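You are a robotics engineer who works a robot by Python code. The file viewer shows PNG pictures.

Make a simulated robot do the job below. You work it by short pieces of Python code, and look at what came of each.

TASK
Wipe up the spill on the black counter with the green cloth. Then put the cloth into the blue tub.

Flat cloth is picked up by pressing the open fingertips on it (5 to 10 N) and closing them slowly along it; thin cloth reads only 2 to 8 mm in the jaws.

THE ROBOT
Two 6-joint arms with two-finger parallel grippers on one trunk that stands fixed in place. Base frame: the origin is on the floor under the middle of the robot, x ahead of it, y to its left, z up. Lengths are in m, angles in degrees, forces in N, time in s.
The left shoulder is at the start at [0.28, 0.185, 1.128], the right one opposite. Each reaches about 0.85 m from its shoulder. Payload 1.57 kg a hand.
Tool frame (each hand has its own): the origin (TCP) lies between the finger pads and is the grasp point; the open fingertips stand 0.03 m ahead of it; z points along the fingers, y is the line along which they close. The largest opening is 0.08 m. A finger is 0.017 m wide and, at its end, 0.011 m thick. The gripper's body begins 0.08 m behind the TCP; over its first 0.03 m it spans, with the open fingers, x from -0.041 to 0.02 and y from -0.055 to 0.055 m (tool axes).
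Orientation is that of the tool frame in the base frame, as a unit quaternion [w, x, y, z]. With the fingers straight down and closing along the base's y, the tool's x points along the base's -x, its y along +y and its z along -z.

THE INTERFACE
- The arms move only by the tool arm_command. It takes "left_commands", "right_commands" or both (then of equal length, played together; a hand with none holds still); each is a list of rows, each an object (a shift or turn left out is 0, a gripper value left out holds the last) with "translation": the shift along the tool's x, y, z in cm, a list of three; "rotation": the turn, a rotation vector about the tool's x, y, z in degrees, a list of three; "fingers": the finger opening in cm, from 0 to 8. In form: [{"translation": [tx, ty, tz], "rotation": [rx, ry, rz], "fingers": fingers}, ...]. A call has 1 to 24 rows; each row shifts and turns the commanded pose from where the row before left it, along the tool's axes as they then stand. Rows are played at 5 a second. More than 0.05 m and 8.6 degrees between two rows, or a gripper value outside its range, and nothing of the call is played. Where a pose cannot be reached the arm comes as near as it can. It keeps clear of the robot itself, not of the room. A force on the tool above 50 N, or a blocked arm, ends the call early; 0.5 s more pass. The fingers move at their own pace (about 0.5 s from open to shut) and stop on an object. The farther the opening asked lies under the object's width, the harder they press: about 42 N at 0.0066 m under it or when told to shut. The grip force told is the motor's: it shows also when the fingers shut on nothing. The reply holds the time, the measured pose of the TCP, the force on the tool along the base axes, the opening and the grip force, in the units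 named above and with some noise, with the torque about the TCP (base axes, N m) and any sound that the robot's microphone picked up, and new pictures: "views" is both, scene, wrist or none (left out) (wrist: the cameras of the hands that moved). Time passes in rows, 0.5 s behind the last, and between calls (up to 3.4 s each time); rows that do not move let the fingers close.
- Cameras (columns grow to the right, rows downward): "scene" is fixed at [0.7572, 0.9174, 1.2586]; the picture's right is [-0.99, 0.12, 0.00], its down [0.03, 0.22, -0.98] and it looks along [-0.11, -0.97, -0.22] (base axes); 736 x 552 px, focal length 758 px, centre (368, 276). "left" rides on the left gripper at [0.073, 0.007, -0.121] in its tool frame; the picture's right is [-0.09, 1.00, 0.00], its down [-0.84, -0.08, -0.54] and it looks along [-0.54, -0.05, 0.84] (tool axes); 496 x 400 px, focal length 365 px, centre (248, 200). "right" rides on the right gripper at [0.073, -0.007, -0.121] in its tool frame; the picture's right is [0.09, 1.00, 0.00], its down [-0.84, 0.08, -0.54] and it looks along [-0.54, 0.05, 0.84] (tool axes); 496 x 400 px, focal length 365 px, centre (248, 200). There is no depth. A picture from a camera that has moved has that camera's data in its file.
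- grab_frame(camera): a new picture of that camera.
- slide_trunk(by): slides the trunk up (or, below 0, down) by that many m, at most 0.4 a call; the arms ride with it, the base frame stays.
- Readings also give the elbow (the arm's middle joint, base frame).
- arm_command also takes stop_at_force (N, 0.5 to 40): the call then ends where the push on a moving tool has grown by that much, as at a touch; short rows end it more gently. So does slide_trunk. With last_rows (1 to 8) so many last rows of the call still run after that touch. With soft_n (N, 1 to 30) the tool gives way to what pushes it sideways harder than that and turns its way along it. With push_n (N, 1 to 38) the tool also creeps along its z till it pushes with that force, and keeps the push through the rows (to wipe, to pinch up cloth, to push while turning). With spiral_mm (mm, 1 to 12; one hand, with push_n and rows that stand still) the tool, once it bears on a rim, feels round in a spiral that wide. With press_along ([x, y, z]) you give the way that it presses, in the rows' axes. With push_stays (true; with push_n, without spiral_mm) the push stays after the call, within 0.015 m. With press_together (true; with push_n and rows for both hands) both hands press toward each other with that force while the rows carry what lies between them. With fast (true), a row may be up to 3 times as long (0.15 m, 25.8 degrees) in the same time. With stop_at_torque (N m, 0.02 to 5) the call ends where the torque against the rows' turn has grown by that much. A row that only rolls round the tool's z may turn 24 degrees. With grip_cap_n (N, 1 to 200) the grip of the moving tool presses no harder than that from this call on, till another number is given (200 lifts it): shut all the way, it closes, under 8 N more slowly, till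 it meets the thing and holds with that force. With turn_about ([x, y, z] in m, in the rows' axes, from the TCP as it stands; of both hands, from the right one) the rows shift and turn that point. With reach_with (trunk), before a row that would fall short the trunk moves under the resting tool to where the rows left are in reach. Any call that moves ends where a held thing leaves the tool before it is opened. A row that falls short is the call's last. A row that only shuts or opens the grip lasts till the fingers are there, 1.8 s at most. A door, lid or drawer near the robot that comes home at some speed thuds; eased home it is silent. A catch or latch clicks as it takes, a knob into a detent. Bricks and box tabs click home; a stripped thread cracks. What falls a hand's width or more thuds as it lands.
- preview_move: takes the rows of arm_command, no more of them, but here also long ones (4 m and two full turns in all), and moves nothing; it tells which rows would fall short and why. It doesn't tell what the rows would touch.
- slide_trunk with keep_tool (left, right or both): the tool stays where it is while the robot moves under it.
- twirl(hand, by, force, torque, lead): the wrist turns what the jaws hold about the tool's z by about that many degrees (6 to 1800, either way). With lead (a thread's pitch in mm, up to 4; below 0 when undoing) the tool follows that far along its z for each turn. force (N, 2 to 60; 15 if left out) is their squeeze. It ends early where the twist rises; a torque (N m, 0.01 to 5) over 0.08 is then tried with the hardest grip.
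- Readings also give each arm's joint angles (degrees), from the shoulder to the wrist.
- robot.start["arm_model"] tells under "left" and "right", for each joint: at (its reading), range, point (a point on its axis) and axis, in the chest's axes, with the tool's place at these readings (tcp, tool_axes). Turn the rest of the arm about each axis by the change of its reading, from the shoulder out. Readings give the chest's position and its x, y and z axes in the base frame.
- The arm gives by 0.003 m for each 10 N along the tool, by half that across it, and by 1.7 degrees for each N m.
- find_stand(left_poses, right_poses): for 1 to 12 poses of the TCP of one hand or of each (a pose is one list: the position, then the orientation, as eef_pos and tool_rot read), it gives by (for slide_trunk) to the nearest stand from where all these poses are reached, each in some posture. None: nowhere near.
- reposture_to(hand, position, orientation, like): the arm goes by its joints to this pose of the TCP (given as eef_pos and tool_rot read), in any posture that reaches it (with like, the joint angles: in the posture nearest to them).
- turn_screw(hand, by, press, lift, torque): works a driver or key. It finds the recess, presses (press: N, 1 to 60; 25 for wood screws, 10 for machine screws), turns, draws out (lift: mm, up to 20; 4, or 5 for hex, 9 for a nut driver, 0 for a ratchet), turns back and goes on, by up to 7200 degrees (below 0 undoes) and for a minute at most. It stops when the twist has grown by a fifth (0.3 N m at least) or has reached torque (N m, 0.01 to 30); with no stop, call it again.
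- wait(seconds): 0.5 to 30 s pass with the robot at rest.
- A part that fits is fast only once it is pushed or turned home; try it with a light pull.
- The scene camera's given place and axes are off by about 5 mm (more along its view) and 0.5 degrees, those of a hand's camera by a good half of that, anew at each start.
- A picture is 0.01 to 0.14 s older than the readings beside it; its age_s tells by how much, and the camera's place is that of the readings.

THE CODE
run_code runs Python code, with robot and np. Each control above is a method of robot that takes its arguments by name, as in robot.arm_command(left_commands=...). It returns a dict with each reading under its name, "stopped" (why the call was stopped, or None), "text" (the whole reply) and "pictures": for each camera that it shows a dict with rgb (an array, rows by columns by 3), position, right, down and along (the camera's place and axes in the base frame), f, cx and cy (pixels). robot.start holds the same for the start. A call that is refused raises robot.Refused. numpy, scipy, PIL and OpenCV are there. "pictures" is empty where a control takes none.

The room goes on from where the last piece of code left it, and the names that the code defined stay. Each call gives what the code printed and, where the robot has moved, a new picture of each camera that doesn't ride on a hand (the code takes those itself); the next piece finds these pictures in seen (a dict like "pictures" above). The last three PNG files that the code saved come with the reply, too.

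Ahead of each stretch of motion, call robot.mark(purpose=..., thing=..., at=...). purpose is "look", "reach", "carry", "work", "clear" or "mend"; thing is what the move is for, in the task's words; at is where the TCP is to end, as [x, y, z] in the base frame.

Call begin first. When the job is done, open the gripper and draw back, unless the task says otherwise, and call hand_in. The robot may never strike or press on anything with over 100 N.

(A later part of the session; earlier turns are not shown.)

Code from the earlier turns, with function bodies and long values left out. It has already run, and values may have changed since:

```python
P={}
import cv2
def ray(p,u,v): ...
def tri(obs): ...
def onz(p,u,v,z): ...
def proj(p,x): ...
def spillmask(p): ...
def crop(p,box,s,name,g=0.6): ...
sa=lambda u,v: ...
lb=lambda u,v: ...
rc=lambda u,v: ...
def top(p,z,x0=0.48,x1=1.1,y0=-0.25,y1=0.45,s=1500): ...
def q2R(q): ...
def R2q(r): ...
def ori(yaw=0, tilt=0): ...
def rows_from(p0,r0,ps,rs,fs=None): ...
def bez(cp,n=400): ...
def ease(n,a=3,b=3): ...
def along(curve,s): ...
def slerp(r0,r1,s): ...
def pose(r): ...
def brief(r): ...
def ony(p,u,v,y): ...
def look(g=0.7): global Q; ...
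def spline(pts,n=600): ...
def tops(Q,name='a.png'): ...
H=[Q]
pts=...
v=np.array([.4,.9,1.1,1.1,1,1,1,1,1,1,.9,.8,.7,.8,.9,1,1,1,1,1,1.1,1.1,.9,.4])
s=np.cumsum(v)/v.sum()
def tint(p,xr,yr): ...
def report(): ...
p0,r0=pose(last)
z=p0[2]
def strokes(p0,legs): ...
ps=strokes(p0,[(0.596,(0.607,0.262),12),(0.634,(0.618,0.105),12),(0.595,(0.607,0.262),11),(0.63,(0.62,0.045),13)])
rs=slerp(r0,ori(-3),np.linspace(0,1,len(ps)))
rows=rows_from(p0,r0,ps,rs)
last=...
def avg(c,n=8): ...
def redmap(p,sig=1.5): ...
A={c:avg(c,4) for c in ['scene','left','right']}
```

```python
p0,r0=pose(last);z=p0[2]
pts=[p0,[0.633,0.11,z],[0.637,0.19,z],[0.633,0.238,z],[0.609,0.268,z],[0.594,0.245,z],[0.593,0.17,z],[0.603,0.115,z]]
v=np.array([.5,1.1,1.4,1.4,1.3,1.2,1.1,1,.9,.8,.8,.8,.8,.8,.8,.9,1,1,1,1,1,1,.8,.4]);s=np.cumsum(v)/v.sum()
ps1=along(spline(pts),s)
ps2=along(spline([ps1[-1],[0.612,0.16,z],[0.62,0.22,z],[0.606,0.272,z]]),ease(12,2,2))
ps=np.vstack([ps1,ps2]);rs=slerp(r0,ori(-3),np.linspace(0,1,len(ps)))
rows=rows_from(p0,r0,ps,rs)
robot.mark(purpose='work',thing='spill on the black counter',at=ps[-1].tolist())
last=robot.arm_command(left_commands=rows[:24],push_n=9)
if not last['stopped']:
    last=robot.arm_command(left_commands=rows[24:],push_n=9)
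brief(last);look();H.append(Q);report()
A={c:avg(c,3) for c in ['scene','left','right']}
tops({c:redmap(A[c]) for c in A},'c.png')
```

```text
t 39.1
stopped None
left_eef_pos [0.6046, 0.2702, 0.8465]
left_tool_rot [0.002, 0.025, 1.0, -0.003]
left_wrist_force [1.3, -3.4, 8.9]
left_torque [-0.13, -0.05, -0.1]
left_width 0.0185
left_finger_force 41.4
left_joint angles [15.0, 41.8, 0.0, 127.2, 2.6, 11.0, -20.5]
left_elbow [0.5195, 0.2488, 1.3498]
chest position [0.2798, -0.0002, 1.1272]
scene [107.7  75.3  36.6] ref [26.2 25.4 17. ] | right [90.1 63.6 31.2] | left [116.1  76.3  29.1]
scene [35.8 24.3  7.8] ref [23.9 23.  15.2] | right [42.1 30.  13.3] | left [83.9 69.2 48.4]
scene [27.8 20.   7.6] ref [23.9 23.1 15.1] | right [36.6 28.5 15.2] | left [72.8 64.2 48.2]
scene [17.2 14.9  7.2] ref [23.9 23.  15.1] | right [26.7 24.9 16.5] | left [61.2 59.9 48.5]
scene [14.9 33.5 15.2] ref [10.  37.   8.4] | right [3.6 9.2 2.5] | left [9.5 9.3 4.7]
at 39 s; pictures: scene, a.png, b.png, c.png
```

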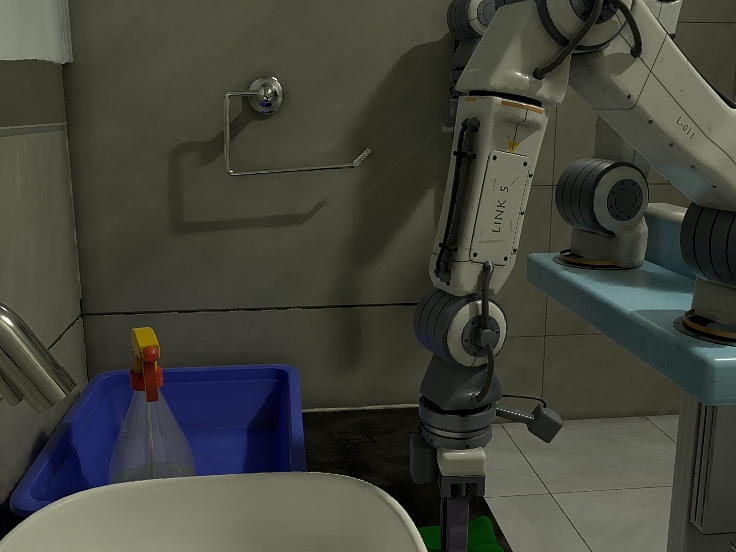

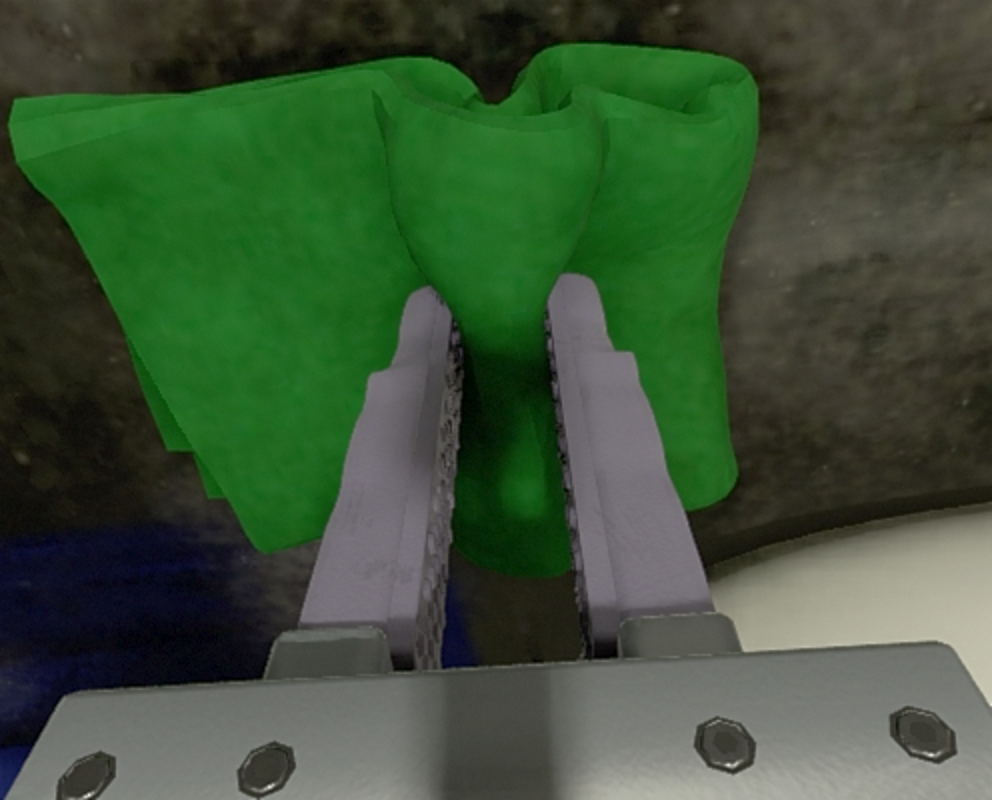

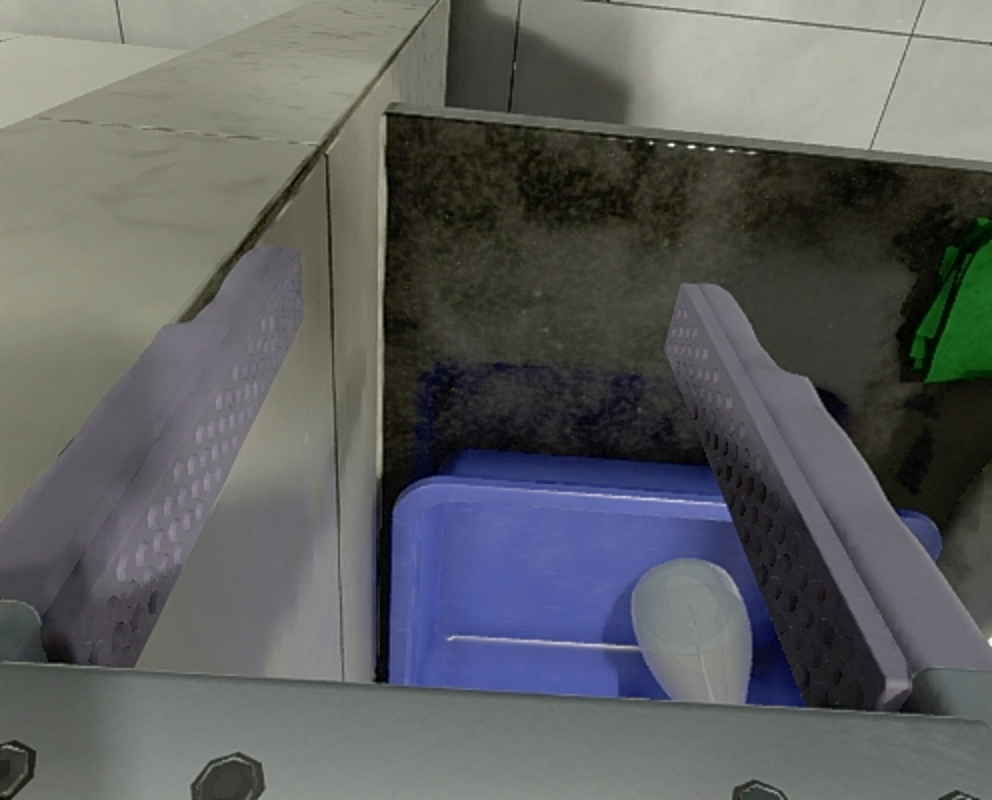

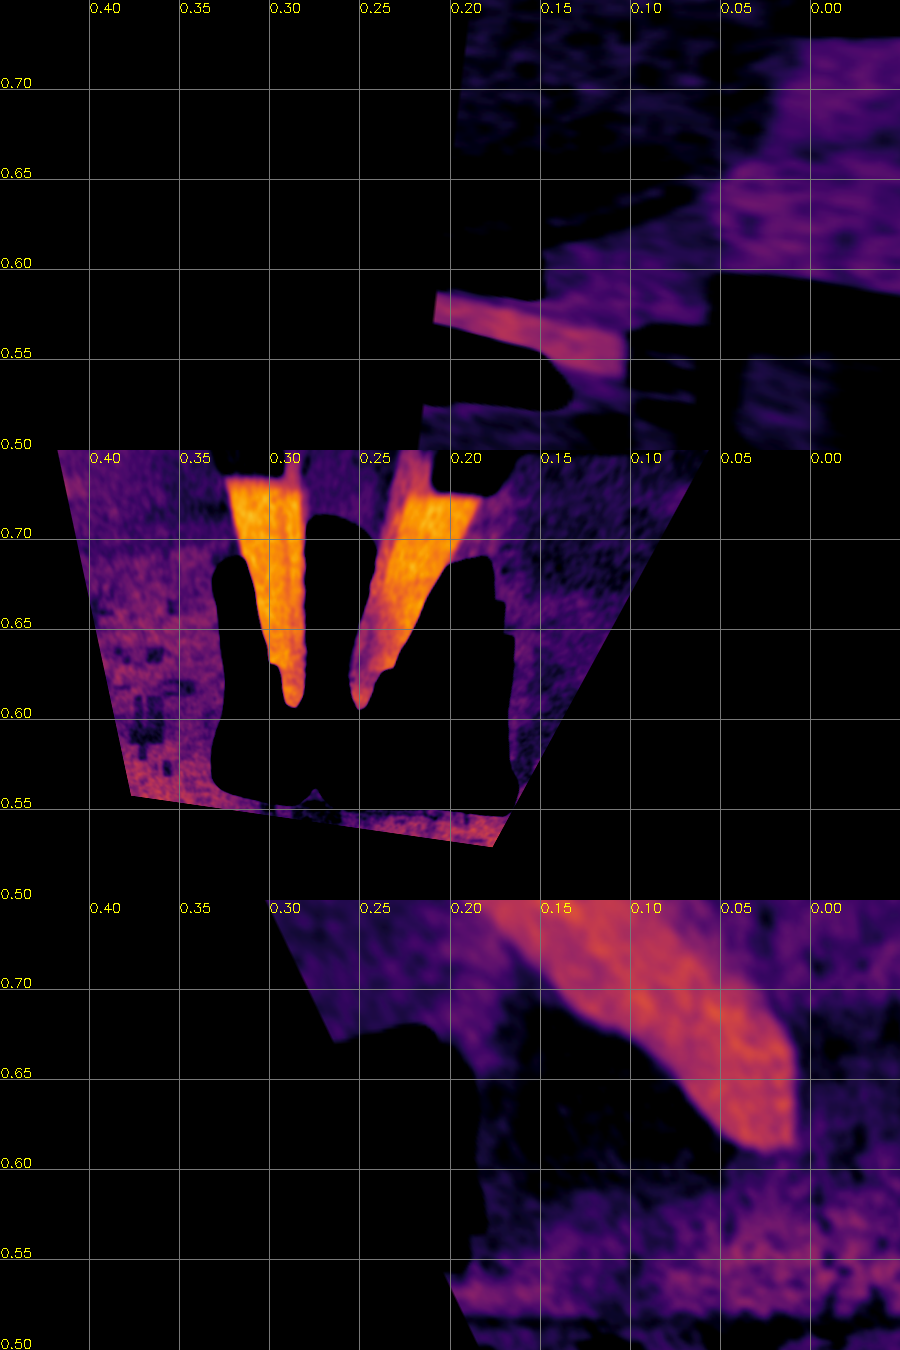

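```python
p0,r0=pose(last)
M=np.array([0.635,0.08,1.03])
s=ease(12,4,3)
ps=along(bez([p0,[0.603,0.262,0.95],[0.61,0.16,1.015],M]),s);rs=slerp(r0,ori(-5),s)
robot.mark(purpose='carry',thing='green cloth into the blue tub',at=[0.86,-0.045,0.89])
last=robot.arm_command(left_commands=rows_from(p0,r0,ps,rs))
brief(last);look();H.append(Q);report()
A={c:avg(c,3) for c in ['scene','left','right']}
tops({c:redmap(A[c]) for c in A},'c.png')
```

```text
t 42.0
stopped None
left_eef_pos [0.6351, 0.0805, 1.0256]
left_tool_rot [-0.003, 0.041, 0.999, 0.002]
left_wrist_force [0.3, 0.1, -0.9]
left_torque [-0.01, 0.01, 0.07]
left_width 0.0184
left_finger_force 41.9
left_joint angles [-16.4, 18.5, 0.0, 115.7, -0.1, 46.2, 11.8]
left_elbow [0.4116, 0.1456, 1.4272]
chest position [0.28, -0.0, 1.1271]
scene [107.7  75.3  36.6] ref [26.2 25.4 17. ] | right [90.1 63.6 31.2] | left [116.1  76.3  29.1]
scene [35.8 24.3  7.8] ref [23.9 23.  15.2] | right [42.1 30.  13.3] | left [83.9 69.2 48.4]
scene [27.8 20.   7.6] ref [23.9 23.1 15.1] | right [36.6 28.5 15.2] | left [72.8 64.2 48.2]
scene [17.2 14.9  7.2] ref [23.9 23.  15.1] | right [26.7 24.9 16.5] | left [61.2 59.9 48.5]
scene [14.9 33.5 15.2] ref [10.  37.   8.4] | right [3.6 9.2 2.5] | left [9.5 9.3 4.7]
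scene [14.  13.3  6.9] ref [23.8 23.  15.1] | right [24.  23.2 15.6] | left [17.  71.7 16.8]
at 42 s; pictures: scene, a.png, b.png, c.png
```

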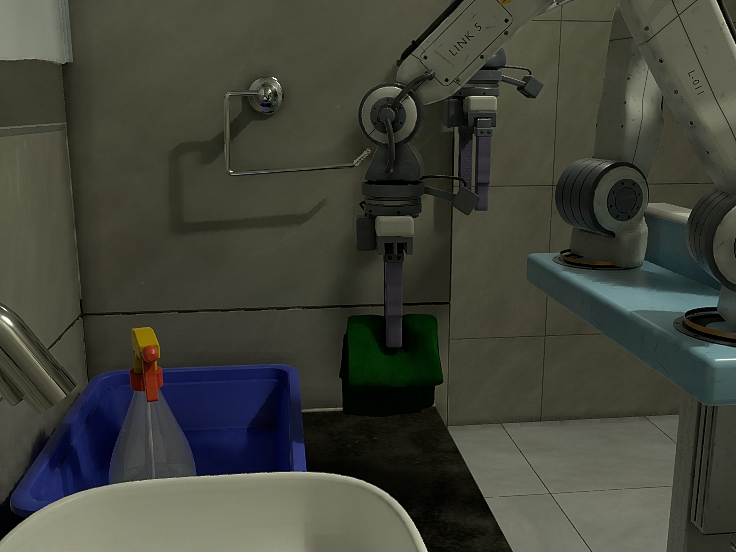

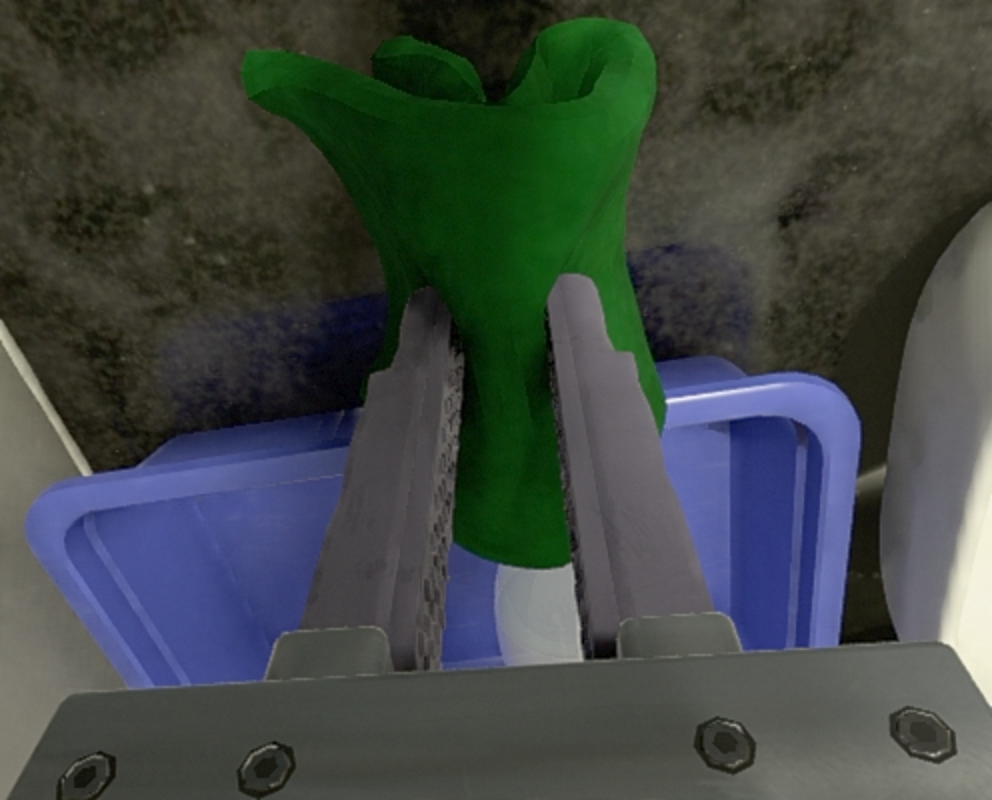

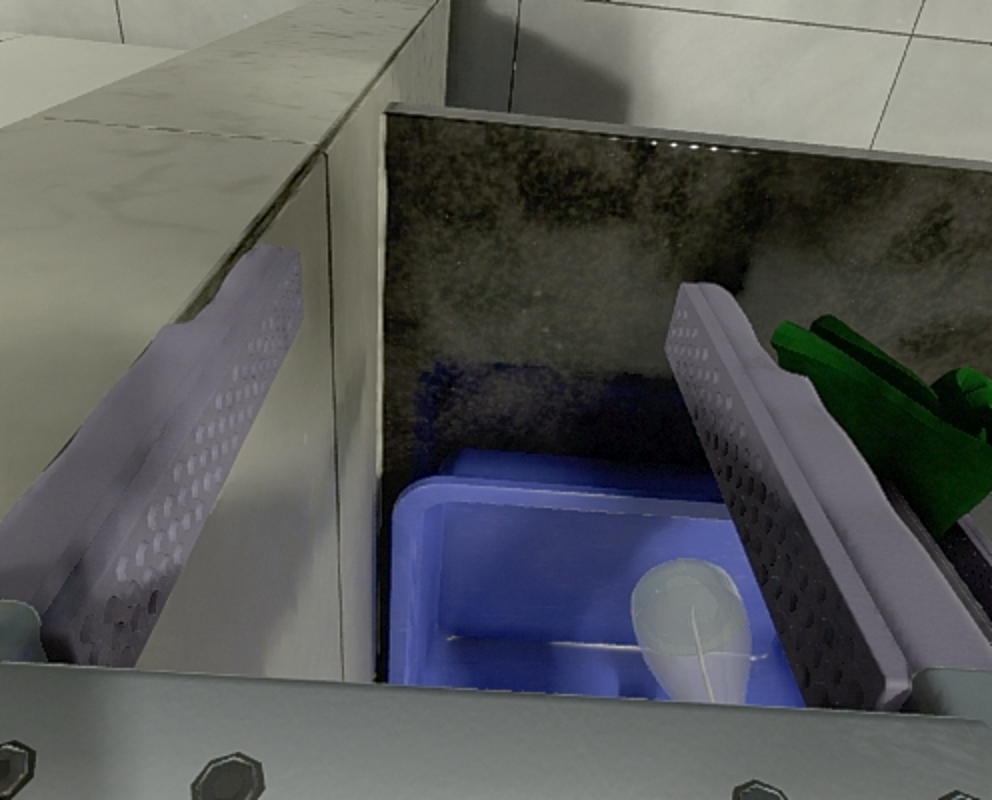

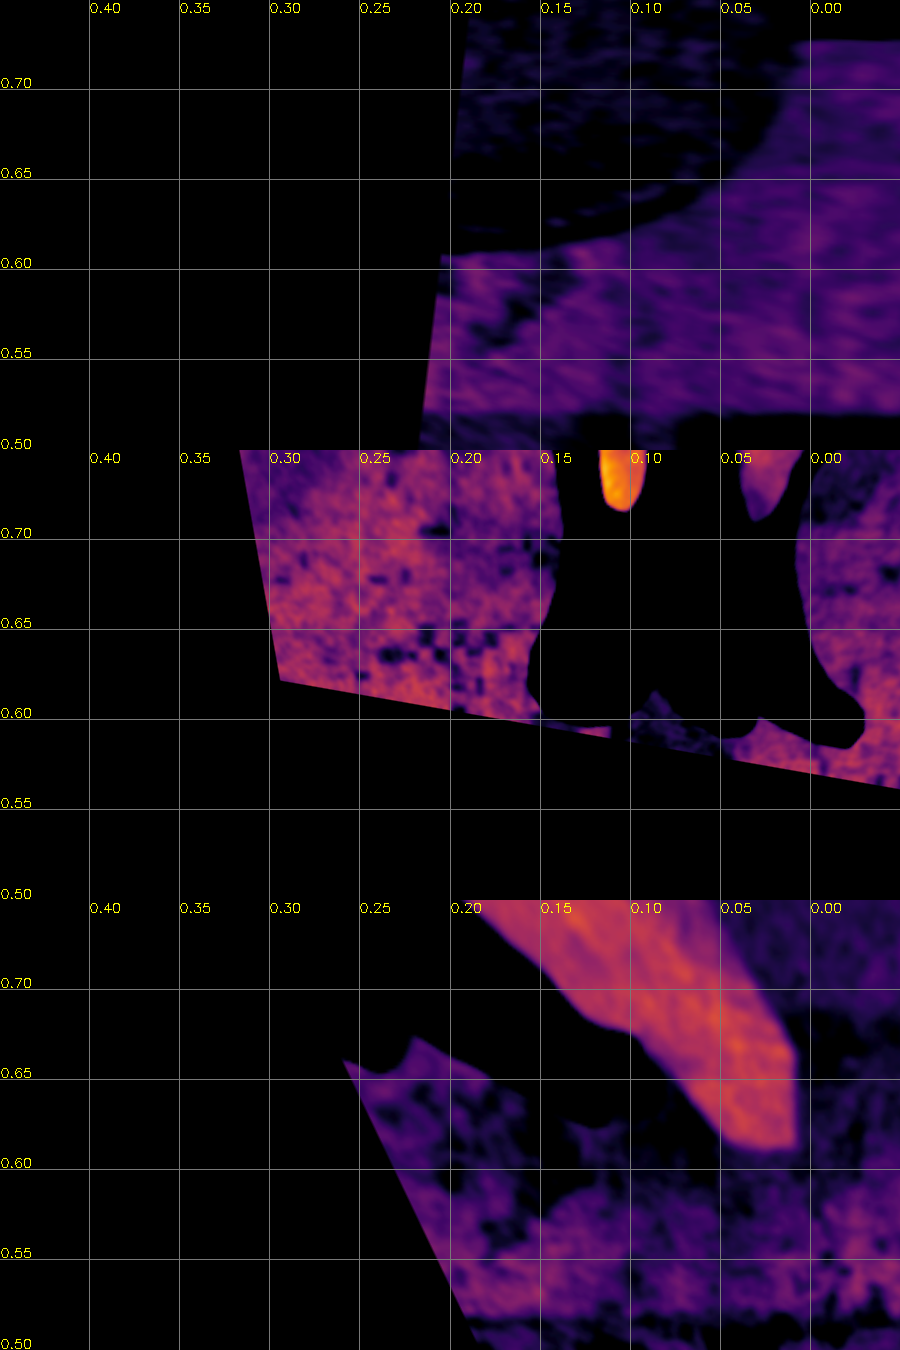

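```python
p0,r0=pose(last)
T=np.array([0.857,-0.042,0.88])
s=ease(18,3,6)
ps=along(bez([p0,[0.74,-0.02,1.07],[0.865,-0.05,1.09],[0.857,-0.042,1.0],T]),s);rs=slerp(r0,ori(-3,17),np.clip(s/0.7,0,1))
rows=rows_from(p0,r0,ps,rs)
print(ps.round(3))
pv=robot.preview_move(left_commands=rows)['text'];print(pv)
if pv.startswith('every row'):
    robot.mark(purpose='carry',thing='green cloth into the blue tub',at=T.tolist())
    last=robot.arm_command(left_commands=rows)
    brief(last);look();crop(Q['scene'],(0,272,380,552),3,'c.png',0.7)
```

```text
[[ 0.64   0.076  1.028]
 [ 0.651  0.066  1.032]
 [ 0.671  0.05   1.039]
 [ 0.693  0.033  1.046]
 [ 0.716  0.018  1.052]
 [ 0.741  0.003  1.056]
 [ 0.766 -0.01   1.058]
 [ 0.792 -0.022  1.055]
 [ 0.817 -0.032  1.045]
 [ 0.837 -0.038  1.026]
 [ 0.849 -0.041  1.   ]
 [ 0.854 -0.042  0.972]
 [ 0.856 -0.042  0.945]
 [ 0.857 -0.042  0.922]
 [ 0.857 -0.042  0.904]
 [ 0.857 -0.042  0.891]
 [ 0.857 -0.042  0.883]
 [ 0.857 -0.042  0.88 ]]
every row is in reach
t 46.5
stopped None
left_eef_pos [0.8584, -0.0425, 0.8805]
left_tool_rot [0.146, 0.027, 0.989, -0.005]
left_wrist_force [-0.5, 0.2, 0.2]
left_torque [0.04, 0.04, -0.03]
left_width 0.0183
left_finger_force 42.3
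left_joint angles [-23.6, 62.8, 0.0, 65.3, -9.6, 36.3, 27.4]
left_elbow [0.563, 0.0639, 1.2478]
chest position [0.28, -0.0, 1.1271]
at 47 s; pictures: scene, a.png, b.png, c.png
```

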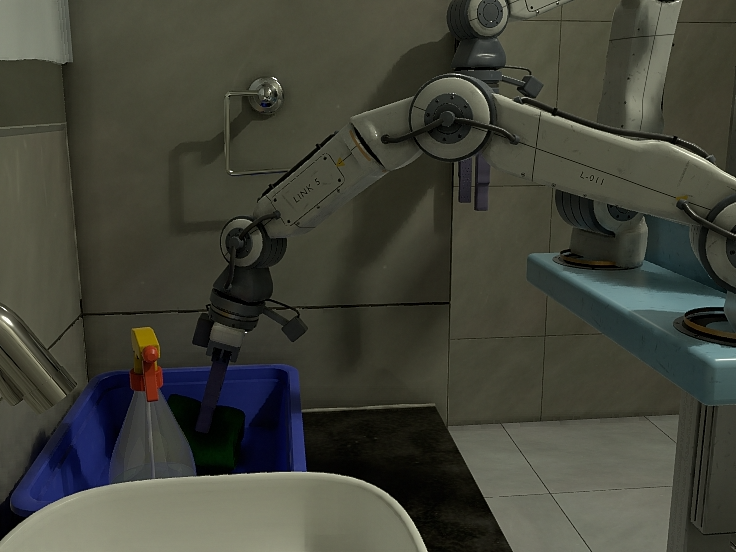

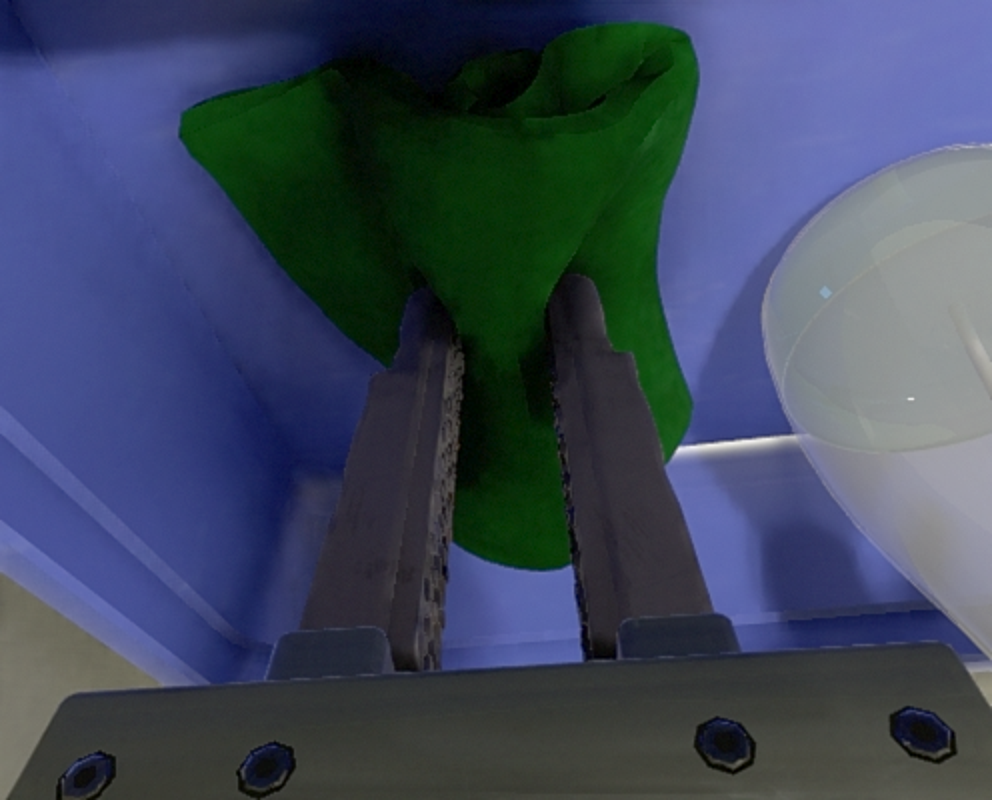

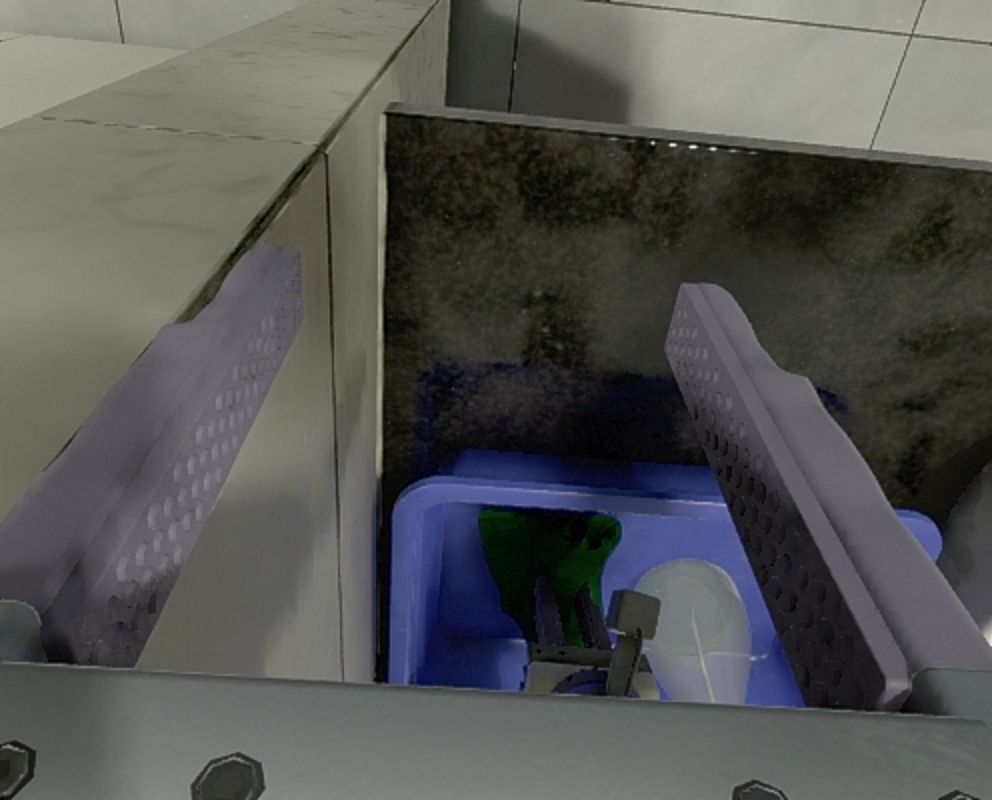

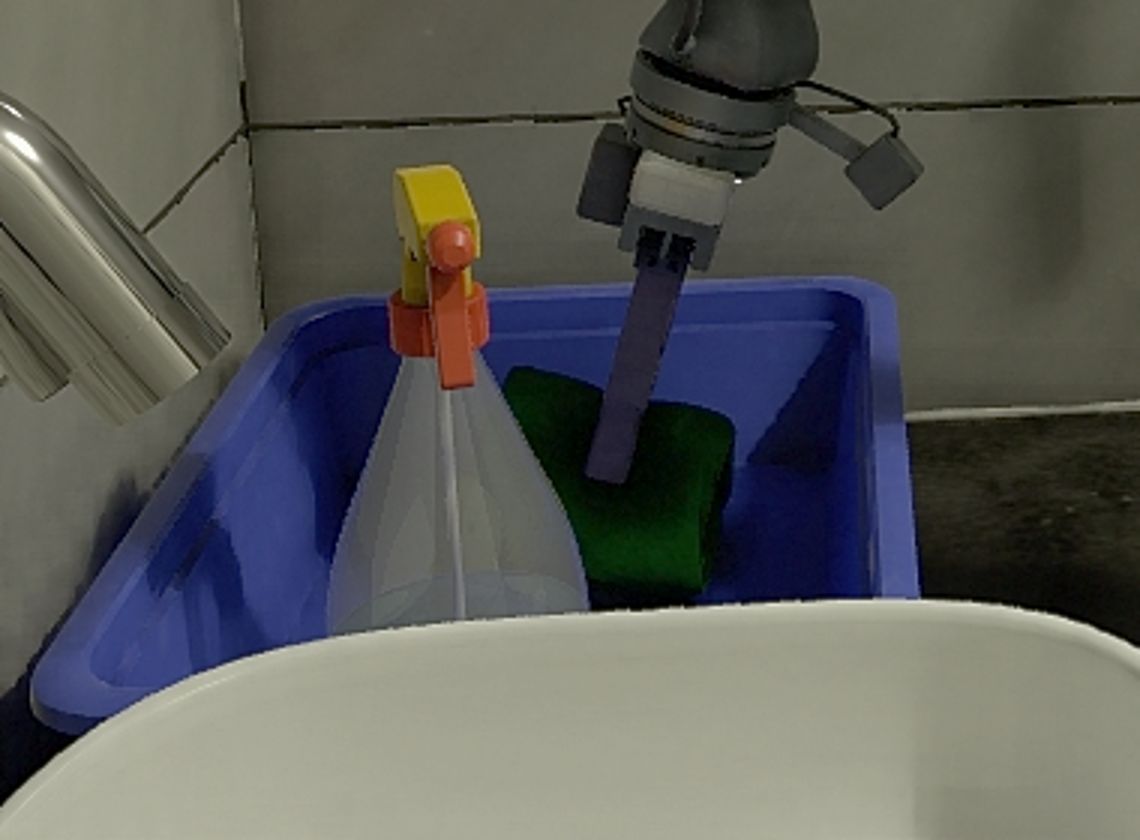

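```python
p0,r0=pose(last)
E=np.array([0.555,0.16,1.13])
s=ease(17,4,4)
ps=along(bez([p0,[0.825,-0.042,1.04],[0.74,0.0,1.10],E]),s);rs=slerp(r0,ori(0,0),np.clip((s-0.2)/0.8,0,1))
rows=[{'fingers':4.0},{'fingers':6.0},{'fingers':7.5}]+rows_from(p0,r0,ps,rs,[8.0]*len(ps))
pv=robot.preview_move(left_commands=rows)['text'];print(pv)
if pv.startswith('every row'):
    robot.mark(purpose='clear',thing='green cloth',at=E.tolist())
    last=robot.arm_command(left_commands=rows)
    print(last['text']);look()
    A={c:avg(c,3) for c in ['scene','left','right']}
    tops({c:redmap(A[c]) for c in A},'c.png')
```

```text
every row is in reach
t: 56.1
left_eef_pos: [0.5523, 0.1603, 1.1267]
left_tool_rot: [0.002, -0.002, 1.0, -0.003]
left_wrist_force: [0.5, 0.2, -0.5]
left_torque: [0.02, 0.01, -0.01]
left_width: 0.0799
left_finger_force: 0.0
left_joint angles: [-5.0, -6.3, 0.0, 124.4, 0.3, 61.7, 5.1]
left_elbow: [0.279, 0.1862, 1.4607]
right_eef_pos: [0.4914, -0.1326, 1.1533]
right_tool_rot: [-0.001, -0.001, 1.0, 0.0]
right_wrist_force: [0.1, -0.1, -0.2]
right_torque: [0.01, -0.01, -0.01]
right_width: 0.0799
right_finger_force: 0.1
right_joint angles: [-13.8, -17.7, 0.0, 129.3, 0.0, 68.6, 13.7]
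right_elbow: [0.2149, -0.1998, 1.4545]
left joints allow a turn about the tool's z of: [170.0, -160.0]
trunk travel left (down, up): [-0.723, 0.267]
chest position: [0.28, -0.0, 1.1271]
chest axes: [[1.0, 0.0, -0.0001], [0.0, 1.0, 0.0], [0.0001, 0.0, 1.0]]
at 56 s; pictures: scene, a.png, b.png, c.png
```

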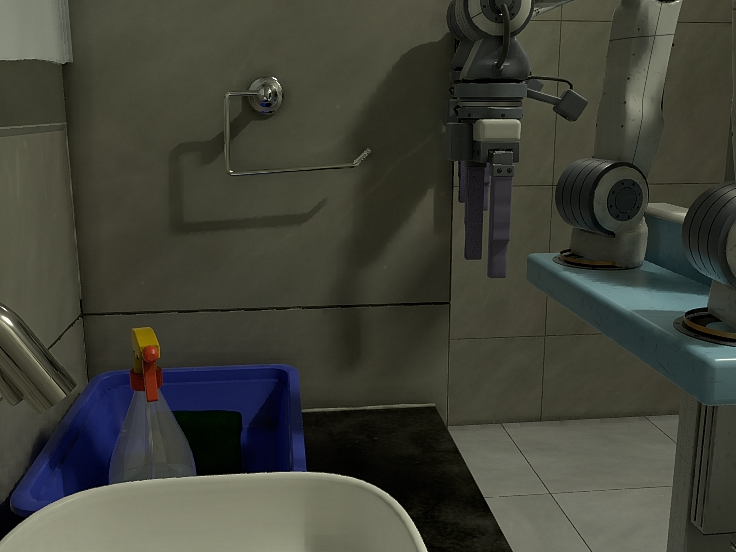

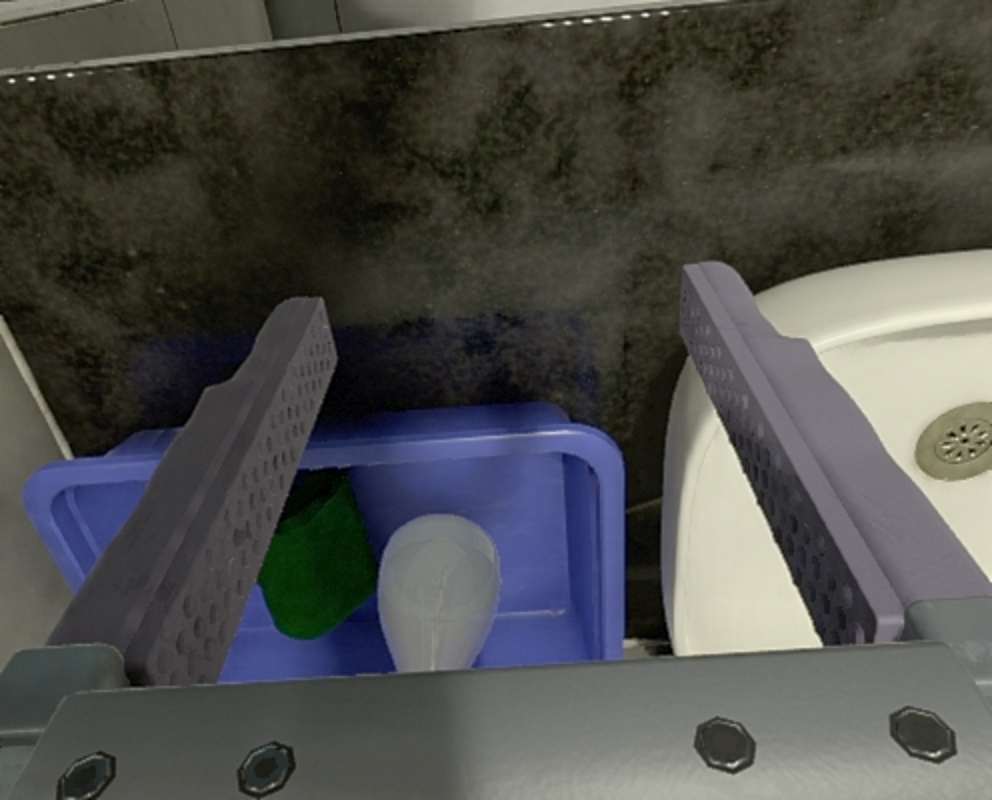

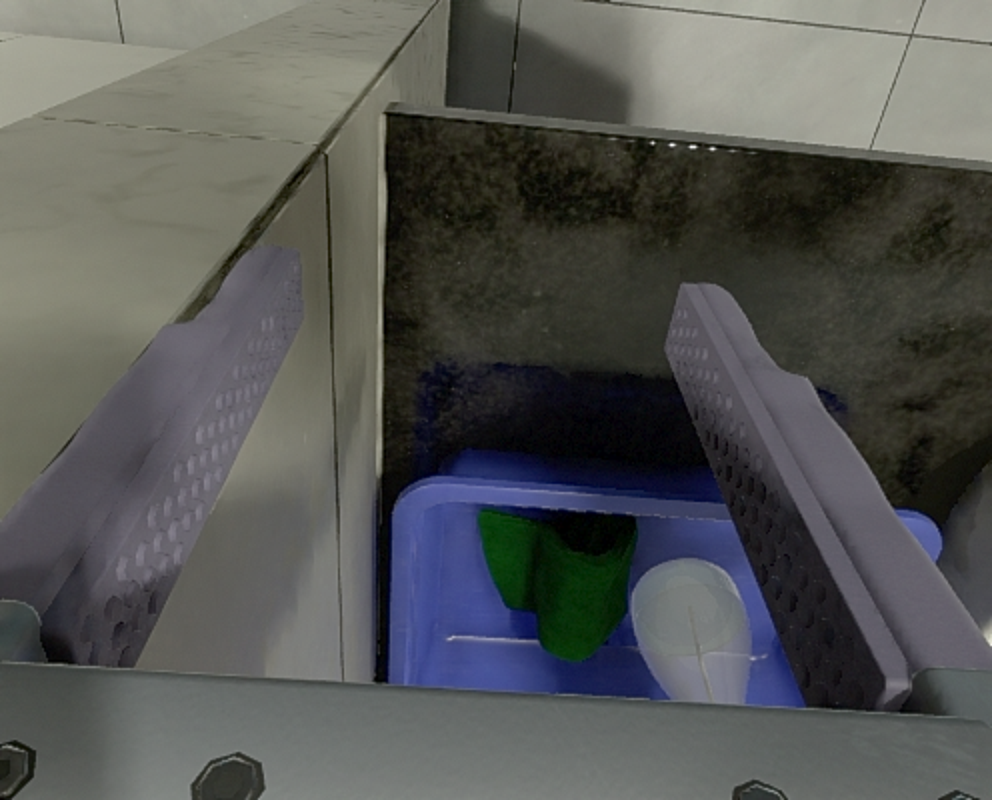

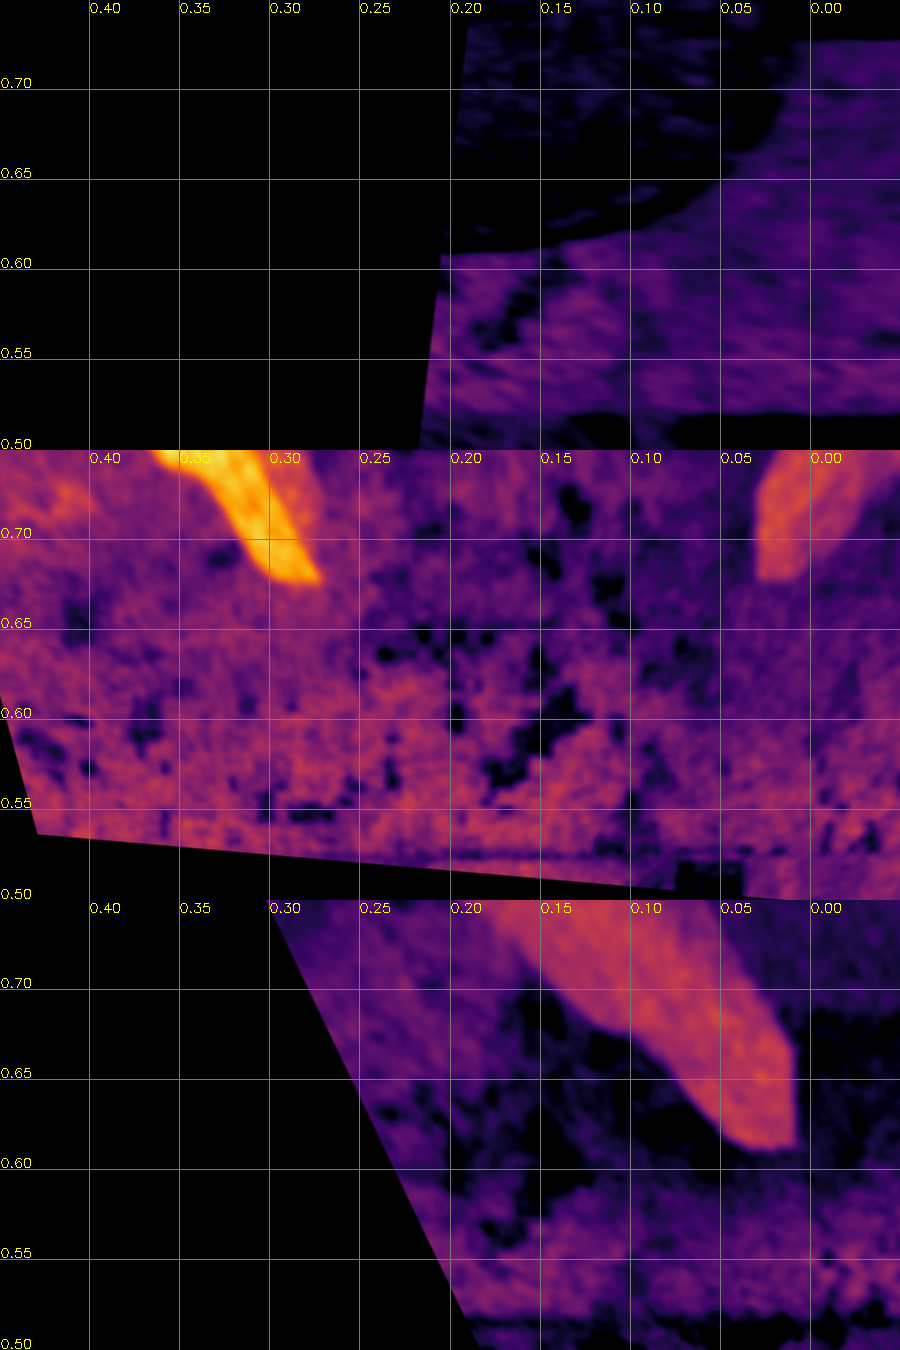

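Request:
hand_in()

```text
Handed in.
```

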